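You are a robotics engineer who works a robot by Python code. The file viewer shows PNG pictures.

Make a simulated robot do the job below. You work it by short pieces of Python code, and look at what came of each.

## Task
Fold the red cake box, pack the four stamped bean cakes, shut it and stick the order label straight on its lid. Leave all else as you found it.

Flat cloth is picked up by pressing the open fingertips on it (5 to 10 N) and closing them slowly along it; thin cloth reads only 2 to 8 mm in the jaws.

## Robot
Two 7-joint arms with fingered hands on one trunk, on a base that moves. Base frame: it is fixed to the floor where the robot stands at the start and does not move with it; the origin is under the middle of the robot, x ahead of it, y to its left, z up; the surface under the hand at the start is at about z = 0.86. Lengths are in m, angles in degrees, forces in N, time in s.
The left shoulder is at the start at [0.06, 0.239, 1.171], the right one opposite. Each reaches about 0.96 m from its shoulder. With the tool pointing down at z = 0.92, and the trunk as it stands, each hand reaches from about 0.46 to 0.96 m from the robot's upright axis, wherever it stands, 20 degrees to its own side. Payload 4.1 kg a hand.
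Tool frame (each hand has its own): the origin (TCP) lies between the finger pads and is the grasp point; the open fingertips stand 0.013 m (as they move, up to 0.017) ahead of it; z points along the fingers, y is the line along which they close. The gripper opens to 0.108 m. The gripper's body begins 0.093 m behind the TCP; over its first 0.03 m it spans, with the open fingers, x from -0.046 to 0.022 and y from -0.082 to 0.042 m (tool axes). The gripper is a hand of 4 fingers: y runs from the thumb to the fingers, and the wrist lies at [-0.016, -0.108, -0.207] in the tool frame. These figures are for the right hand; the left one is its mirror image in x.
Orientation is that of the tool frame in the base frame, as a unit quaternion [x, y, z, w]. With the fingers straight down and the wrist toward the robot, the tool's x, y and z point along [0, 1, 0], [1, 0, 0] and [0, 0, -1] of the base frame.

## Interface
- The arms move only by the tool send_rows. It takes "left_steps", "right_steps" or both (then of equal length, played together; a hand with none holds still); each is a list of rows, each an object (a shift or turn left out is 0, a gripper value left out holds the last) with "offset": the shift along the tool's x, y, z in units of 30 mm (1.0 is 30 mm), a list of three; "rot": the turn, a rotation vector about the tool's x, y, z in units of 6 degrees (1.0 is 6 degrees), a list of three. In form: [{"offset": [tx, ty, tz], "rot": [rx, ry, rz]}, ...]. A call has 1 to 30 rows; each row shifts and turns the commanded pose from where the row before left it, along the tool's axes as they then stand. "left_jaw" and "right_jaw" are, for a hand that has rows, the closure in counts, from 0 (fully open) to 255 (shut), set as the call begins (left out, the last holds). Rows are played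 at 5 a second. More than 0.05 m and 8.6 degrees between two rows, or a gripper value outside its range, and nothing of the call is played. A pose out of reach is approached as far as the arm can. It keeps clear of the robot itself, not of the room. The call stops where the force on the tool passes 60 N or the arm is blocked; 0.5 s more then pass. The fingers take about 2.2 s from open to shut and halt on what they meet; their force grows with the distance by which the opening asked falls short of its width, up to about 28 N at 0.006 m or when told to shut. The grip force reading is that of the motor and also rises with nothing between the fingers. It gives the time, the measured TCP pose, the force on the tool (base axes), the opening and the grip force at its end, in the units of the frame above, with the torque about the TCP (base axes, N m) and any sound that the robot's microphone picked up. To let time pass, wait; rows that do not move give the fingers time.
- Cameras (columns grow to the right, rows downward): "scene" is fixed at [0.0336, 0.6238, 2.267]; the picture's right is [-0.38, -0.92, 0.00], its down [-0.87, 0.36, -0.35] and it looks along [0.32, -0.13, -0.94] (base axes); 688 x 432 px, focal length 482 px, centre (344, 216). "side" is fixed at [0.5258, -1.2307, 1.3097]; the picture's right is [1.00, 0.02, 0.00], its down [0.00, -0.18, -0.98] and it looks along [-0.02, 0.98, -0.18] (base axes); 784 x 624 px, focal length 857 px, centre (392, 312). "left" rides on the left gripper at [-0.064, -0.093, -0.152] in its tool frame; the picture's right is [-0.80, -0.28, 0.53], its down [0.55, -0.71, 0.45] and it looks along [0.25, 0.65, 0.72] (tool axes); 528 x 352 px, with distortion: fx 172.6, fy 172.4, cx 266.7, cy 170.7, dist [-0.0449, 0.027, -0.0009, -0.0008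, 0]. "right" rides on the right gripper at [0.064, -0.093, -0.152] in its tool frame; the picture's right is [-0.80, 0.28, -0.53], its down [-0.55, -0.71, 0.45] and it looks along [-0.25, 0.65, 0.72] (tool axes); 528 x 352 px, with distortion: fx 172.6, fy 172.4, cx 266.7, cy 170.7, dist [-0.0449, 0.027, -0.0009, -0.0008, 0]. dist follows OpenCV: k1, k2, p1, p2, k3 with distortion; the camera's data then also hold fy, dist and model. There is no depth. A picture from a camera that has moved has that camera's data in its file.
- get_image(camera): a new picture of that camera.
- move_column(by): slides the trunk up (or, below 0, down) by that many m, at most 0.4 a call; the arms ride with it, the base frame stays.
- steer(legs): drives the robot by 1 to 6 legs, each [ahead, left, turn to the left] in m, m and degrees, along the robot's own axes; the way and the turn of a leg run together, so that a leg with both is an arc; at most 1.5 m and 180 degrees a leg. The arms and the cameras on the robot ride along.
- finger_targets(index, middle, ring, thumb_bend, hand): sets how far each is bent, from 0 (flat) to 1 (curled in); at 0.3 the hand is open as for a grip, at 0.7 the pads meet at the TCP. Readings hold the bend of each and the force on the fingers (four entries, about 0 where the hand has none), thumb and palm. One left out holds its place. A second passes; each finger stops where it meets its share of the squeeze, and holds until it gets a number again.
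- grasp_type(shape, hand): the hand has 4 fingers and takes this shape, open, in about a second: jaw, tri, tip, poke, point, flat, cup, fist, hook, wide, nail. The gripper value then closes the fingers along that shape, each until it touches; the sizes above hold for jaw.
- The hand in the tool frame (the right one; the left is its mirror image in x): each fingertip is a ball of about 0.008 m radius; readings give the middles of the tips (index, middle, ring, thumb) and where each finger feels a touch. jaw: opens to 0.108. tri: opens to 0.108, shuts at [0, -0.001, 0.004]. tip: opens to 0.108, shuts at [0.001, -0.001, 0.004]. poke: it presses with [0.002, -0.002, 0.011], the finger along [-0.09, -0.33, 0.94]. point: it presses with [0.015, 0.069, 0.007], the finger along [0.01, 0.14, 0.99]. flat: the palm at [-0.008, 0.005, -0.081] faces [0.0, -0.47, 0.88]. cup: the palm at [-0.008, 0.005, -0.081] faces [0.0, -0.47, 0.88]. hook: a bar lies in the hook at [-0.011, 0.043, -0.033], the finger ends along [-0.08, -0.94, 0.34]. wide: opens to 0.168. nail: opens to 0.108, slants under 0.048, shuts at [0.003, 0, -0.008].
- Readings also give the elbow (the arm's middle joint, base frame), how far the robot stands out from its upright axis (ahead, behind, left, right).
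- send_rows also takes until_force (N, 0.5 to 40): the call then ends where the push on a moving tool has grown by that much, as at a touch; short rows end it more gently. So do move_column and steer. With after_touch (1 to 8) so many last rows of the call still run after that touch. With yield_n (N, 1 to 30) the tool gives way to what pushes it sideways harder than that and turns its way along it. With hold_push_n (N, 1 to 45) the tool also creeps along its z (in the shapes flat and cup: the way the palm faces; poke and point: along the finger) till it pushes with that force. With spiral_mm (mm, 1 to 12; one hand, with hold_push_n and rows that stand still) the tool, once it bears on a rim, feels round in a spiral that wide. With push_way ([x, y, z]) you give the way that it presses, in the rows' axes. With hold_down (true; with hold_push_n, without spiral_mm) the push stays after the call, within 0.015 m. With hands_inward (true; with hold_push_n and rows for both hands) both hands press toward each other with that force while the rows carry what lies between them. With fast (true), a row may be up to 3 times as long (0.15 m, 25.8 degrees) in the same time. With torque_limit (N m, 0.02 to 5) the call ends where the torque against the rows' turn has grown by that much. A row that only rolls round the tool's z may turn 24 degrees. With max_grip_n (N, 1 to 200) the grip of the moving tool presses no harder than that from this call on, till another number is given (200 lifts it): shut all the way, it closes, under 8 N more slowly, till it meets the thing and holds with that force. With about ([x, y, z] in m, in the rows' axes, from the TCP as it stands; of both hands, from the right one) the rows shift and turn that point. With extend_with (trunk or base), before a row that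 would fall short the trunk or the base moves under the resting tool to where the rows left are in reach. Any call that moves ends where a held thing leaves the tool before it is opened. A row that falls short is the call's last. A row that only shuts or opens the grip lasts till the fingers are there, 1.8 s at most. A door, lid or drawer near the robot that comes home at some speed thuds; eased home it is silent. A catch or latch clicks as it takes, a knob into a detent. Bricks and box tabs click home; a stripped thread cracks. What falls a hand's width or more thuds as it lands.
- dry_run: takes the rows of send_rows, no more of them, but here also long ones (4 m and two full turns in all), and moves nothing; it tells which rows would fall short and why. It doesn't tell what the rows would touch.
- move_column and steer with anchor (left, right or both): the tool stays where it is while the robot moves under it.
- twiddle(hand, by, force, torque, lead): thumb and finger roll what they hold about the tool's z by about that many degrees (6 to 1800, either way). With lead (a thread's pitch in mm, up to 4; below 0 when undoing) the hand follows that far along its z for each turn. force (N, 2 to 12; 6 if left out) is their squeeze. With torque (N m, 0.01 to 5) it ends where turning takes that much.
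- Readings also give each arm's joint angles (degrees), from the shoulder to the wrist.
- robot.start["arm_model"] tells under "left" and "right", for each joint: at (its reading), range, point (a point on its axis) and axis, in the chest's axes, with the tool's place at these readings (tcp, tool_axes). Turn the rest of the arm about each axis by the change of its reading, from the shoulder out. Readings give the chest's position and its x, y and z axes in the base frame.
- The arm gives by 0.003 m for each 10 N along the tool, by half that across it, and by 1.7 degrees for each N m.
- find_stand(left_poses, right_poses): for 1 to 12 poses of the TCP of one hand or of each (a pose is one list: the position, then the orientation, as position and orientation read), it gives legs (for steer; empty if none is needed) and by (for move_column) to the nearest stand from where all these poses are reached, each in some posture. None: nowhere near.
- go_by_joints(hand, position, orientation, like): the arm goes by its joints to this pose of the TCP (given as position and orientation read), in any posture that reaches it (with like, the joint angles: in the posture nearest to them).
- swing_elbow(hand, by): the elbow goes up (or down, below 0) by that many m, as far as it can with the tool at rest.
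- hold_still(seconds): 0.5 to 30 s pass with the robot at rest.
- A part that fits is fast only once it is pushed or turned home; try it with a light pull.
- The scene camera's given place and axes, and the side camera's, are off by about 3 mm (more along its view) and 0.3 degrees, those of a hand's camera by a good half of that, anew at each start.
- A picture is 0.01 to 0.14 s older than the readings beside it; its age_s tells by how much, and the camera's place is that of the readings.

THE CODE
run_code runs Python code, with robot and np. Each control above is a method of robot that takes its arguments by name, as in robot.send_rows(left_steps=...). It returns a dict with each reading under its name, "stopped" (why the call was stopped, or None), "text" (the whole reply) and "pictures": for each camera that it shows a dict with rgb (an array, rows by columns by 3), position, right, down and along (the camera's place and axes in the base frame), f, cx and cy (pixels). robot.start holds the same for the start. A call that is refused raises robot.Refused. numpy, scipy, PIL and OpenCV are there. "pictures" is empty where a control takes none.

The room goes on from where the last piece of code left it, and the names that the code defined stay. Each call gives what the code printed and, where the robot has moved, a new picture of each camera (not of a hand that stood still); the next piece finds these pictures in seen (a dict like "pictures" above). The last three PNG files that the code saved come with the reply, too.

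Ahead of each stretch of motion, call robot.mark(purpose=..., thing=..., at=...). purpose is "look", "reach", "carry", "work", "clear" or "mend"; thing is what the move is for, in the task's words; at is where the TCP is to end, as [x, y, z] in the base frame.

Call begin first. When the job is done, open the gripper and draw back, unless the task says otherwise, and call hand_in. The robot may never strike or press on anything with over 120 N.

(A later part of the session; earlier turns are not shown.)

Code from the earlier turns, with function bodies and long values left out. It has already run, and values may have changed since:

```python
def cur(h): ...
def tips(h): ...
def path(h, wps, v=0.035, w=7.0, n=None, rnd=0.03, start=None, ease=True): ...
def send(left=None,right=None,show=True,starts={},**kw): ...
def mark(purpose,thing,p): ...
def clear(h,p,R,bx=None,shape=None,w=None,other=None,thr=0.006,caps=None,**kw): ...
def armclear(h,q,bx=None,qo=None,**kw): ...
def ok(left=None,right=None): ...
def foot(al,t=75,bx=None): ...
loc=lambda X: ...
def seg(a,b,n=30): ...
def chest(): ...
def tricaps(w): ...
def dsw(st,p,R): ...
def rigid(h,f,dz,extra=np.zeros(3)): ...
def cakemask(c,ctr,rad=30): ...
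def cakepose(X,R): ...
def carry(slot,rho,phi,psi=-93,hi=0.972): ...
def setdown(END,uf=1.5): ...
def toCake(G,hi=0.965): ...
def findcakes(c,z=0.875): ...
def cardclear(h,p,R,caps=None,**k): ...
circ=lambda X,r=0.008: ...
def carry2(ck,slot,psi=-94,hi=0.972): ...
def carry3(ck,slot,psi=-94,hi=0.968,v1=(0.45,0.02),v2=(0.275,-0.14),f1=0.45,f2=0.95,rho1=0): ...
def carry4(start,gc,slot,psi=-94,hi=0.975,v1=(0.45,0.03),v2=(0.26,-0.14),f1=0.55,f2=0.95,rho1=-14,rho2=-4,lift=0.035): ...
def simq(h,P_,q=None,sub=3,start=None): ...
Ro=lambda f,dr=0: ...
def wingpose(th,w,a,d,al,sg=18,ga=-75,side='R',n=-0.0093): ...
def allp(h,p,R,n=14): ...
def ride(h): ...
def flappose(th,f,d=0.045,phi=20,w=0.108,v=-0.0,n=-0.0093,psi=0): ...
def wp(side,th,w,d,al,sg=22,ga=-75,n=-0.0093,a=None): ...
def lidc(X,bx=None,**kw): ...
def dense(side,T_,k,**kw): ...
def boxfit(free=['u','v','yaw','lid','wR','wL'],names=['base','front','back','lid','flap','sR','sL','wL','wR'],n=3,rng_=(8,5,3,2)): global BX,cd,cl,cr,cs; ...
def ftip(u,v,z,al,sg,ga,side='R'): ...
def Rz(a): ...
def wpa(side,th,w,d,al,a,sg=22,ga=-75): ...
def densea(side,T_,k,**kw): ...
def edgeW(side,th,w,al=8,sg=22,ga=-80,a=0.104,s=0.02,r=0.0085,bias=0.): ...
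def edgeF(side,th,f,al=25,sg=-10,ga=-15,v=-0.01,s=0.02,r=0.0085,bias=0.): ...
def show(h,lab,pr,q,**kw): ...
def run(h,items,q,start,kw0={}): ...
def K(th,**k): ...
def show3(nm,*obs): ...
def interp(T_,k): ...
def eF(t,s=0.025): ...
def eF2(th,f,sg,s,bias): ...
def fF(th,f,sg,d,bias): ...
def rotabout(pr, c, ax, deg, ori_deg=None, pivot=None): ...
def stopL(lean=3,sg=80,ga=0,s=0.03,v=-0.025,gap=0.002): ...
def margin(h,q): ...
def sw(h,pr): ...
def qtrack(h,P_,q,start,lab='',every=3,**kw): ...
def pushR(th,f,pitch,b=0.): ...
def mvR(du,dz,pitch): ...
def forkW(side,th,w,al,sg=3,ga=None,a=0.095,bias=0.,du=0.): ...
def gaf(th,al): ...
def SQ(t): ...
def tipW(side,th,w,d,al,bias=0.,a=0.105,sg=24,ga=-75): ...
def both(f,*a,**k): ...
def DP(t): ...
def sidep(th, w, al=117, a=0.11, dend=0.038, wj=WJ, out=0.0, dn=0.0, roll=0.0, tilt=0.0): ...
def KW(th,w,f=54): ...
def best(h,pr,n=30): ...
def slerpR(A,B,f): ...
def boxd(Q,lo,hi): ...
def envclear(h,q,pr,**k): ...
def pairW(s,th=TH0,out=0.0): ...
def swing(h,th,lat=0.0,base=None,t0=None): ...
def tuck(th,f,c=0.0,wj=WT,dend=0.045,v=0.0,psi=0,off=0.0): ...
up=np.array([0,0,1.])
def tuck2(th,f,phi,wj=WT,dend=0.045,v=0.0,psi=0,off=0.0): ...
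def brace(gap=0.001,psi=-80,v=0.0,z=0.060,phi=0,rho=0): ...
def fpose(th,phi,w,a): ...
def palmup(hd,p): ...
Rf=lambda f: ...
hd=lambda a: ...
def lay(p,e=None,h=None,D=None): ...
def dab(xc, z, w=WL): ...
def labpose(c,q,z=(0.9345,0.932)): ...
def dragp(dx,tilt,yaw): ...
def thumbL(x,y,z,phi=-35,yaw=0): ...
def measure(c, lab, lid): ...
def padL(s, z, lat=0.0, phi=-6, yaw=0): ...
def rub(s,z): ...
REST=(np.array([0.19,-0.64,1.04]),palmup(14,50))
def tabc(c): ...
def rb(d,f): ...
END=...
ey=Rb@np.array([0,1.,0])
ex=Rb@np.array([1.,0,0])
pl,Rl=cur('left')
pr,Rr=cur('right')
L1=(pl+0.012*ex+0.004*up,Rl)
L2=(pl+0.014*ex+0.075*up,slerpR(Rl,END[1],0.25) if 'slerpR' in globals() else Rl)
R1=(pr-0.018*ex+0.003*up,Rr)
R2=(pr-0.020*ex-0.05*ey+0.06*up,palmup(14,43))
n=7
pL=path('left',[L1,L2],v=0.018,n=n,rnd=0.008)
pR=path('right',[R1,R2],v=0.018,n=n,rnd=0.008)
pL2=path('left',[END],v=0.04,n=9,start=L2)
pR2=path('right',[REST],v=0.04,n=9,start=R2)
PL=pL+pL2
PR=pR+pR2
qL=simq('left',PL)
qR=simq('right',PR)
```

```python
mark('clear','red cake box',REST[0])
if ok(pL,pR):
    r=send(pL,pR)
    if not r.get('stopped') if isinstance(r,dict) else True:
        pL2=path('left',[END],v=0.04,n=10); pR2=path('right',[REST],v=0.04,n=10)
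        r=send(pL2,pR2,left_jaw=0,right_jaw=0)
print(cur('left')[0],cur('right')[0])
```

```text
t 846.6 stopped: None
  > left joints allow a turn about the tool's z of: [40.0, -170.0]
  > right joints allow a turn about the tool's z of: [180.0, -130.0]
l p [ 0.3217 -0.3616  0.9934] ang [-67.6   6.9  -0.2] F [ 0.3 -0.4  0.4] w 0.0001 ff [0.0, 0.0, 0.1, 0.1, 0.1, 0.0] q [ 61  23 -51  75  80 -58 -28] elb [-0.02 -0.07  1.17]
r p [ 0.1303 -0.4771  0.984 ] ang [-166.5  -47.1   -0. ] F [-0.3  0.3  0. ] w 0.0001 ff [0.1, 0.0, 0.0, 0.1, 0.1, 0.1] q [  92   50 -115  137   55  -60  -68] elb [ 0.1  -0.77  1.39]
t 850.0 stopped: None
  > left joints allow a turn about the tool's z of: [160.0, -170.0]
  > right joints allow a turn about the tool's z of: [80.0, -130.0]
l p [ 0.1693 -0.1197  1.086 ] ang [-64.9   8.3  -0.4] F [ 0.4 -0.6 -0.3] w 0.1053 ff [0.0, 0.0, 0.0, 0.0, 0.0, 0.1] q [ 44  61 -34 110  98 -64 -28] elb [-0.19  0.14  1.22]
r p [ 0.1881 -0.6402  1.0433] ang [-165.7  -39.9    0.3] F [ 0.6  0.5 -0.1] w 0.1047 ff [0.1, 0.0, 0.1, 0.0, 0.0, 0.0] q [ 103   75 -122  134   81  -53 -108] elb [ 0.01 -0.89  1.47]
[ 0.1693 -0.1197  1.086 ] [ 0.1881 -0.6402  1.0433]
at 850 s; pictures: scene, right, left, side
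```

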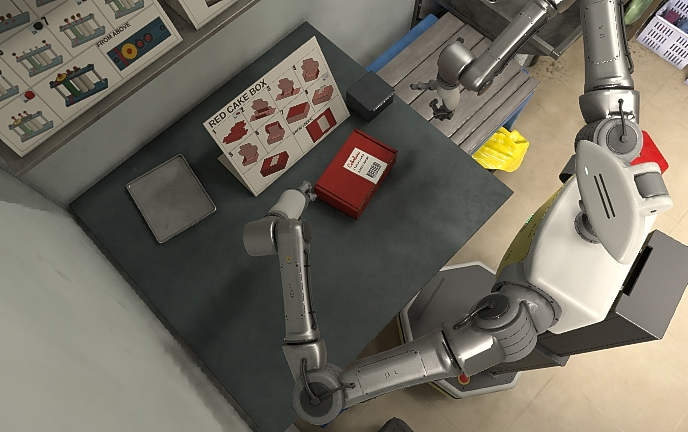

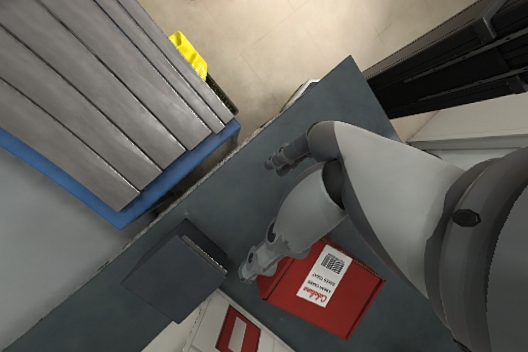

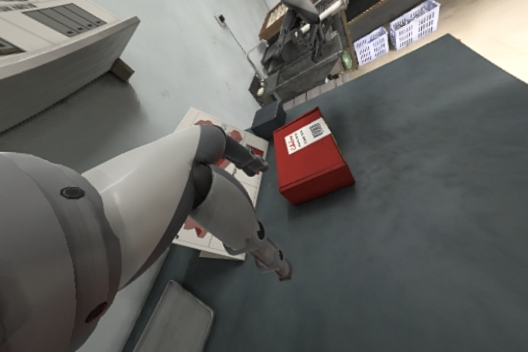

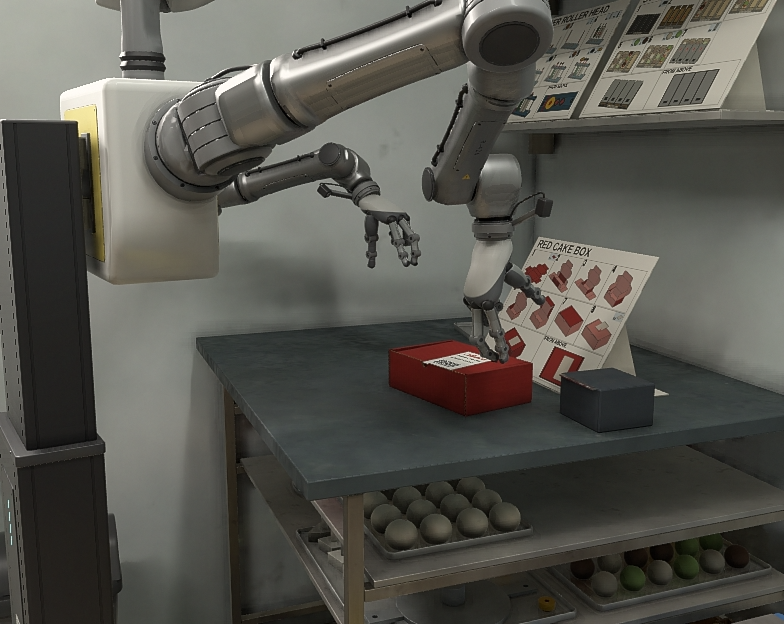

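```python
from PIL import Image
def crop(c,box,s):
    im=Image.fromarray(seen[c]['rgb']).crop(box); return im.resize((im.width*s,im.height*s),Image.LANCZOS)
a=crop('scene',(300,115,410,235),7); b=crop('side',(375,325,545,425),6)
c=crop('right',(245,225,400,352),6); d=crop('left',(255,95,370,215),6)
a.save('/tmp/f1.png'); b.save('/tmp/f2.png')
W=Image.new('RGB',(c.width+d.width,max(c.height,d.height))); W.paste(c,(0,0)); W.paste(d,(c.width,0)); W.save('/tmp/f3.png')
```

```text
at 850 s; pictures: f1.png, f2.png, f3.png
```

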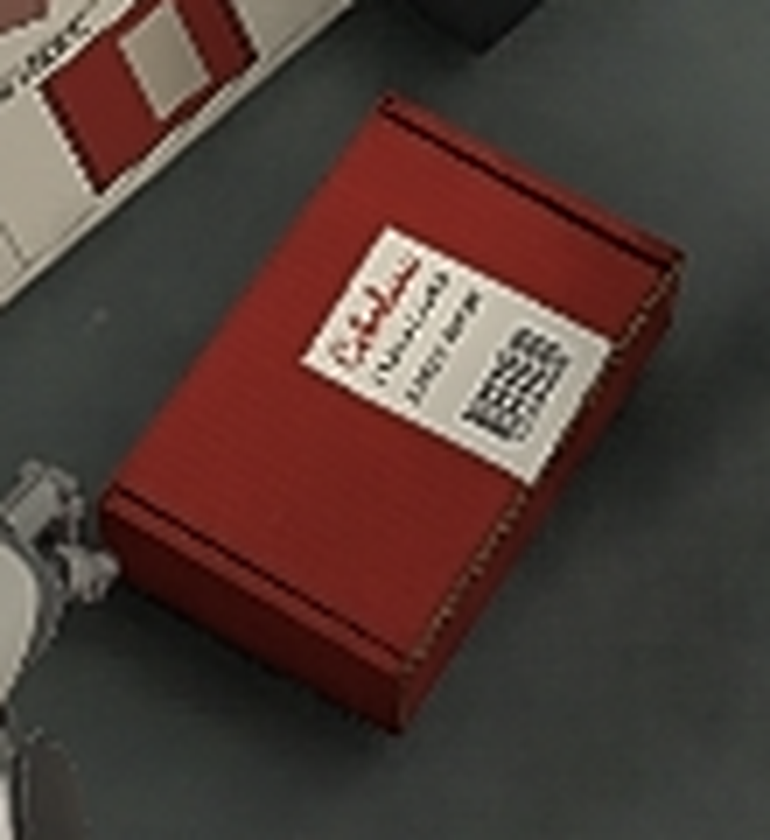

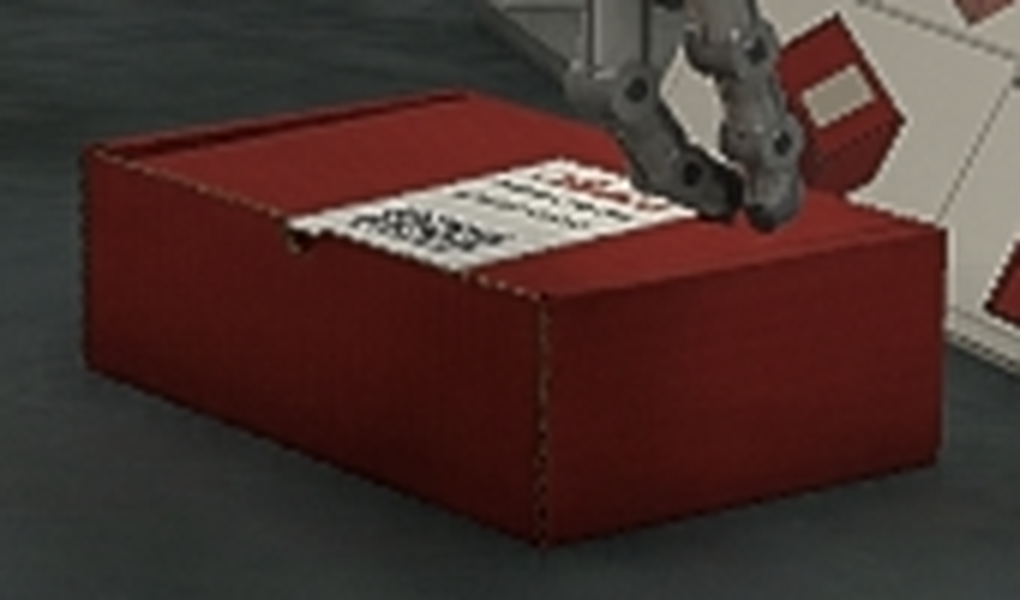

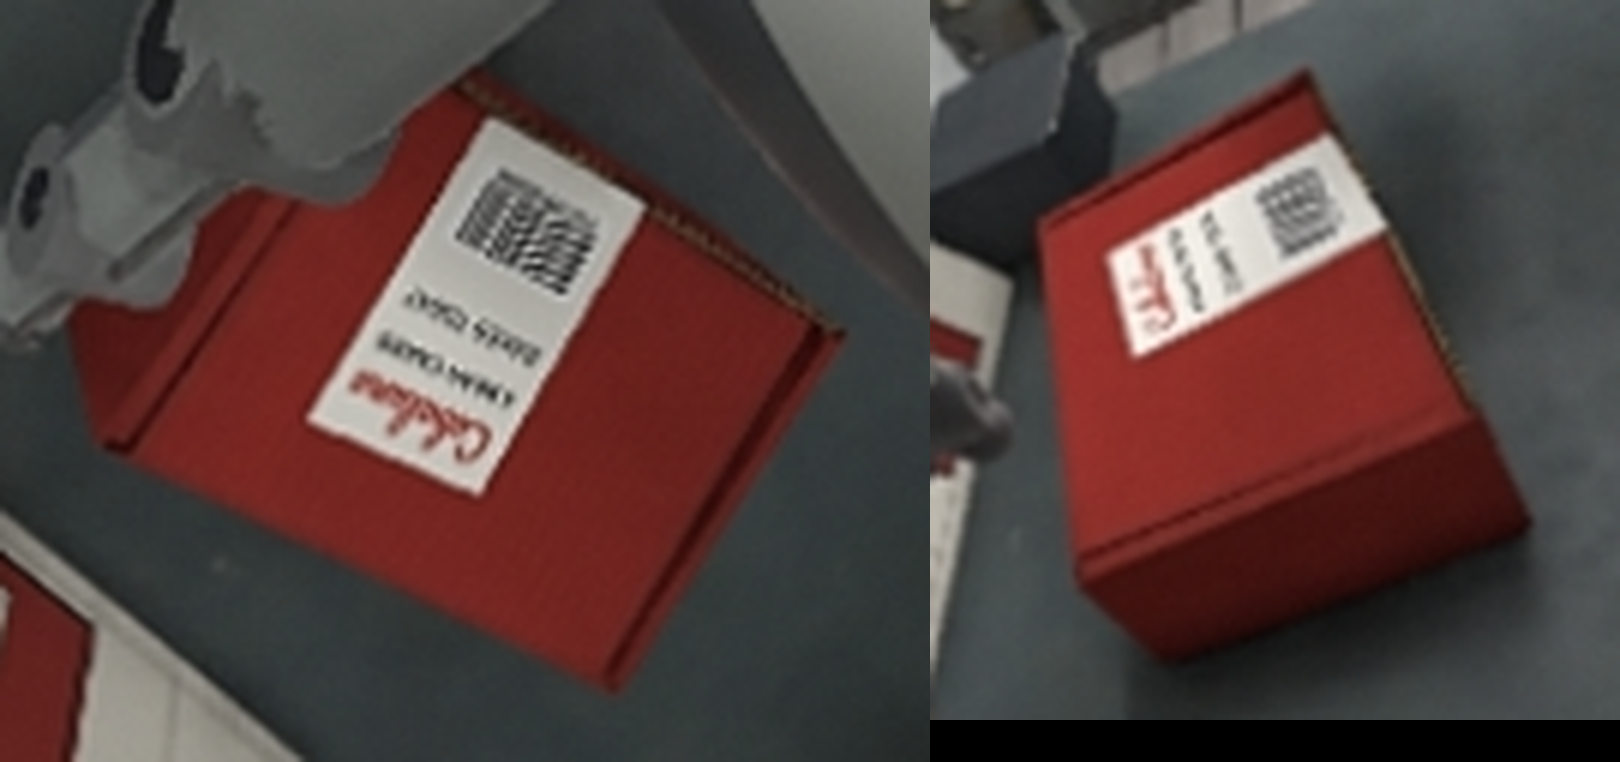

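```python
s0=robot.start['pictures']
A=np.hstack([s0['scene']['rgb'],seen['scene']['rgb']]); Image.fromarray(A).save('/tmp/g1.png')
B=np.hstack([s0['side']['rgb'],seen['side']['rgb']]); Image.fromarray(B).save('/tmp/g2.png')
```

```text
at 850 s; pictures: g1.png, g2.png
```

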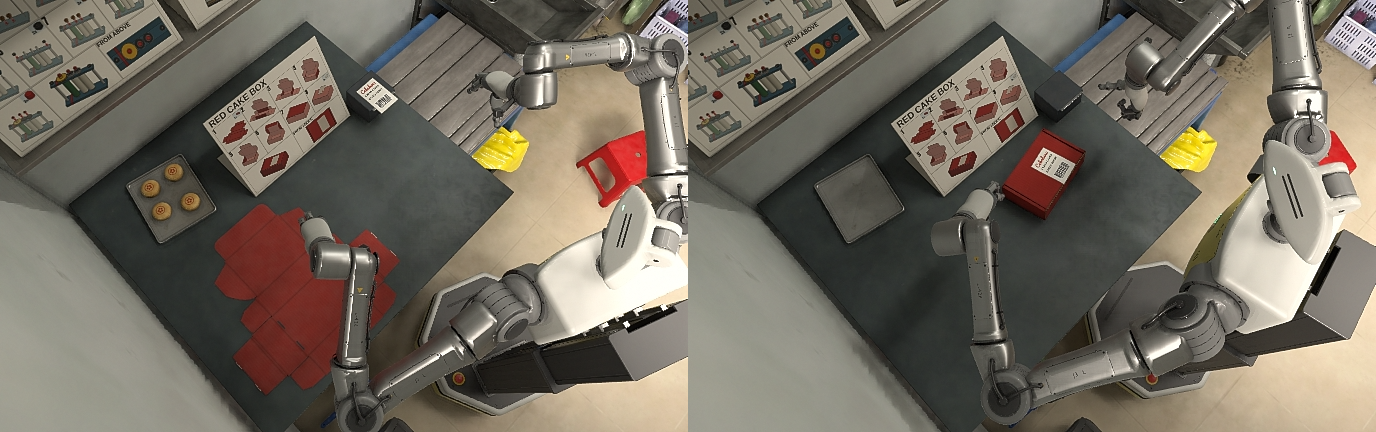

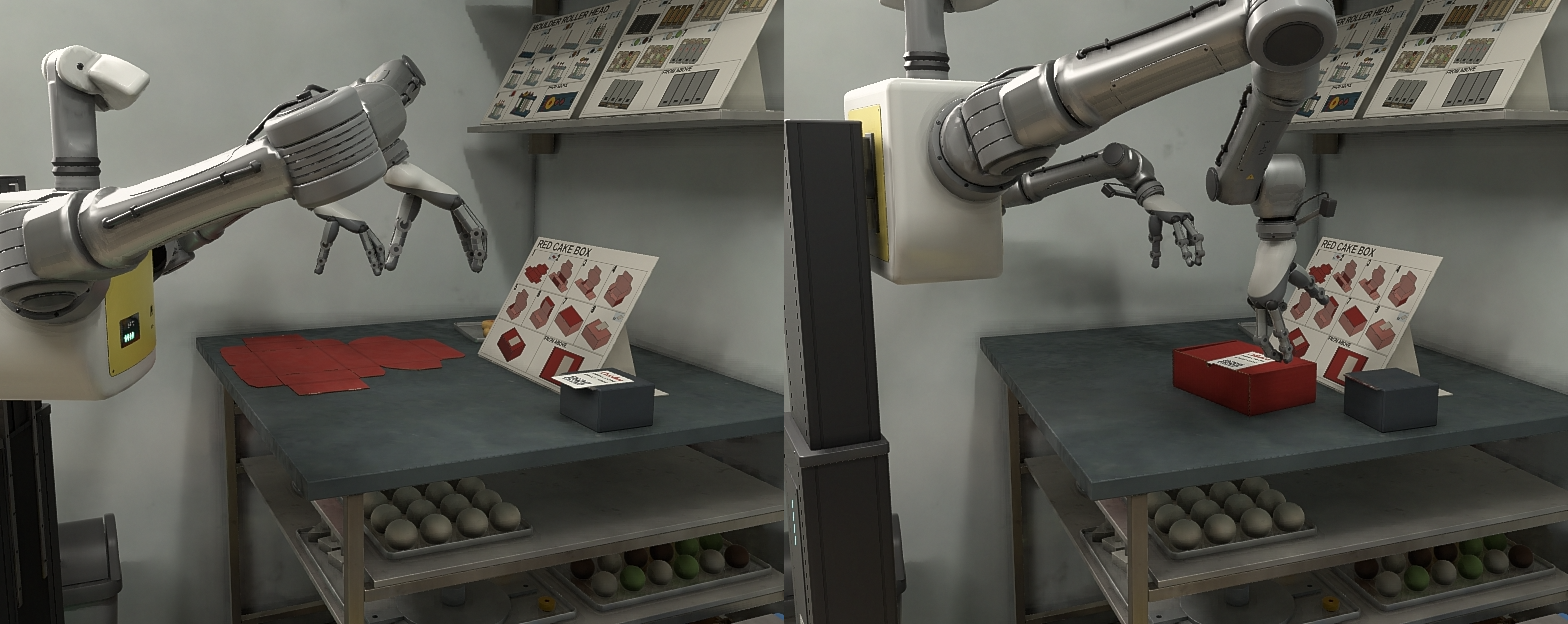

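Request:
hand_in()

```text
Handed in.
```

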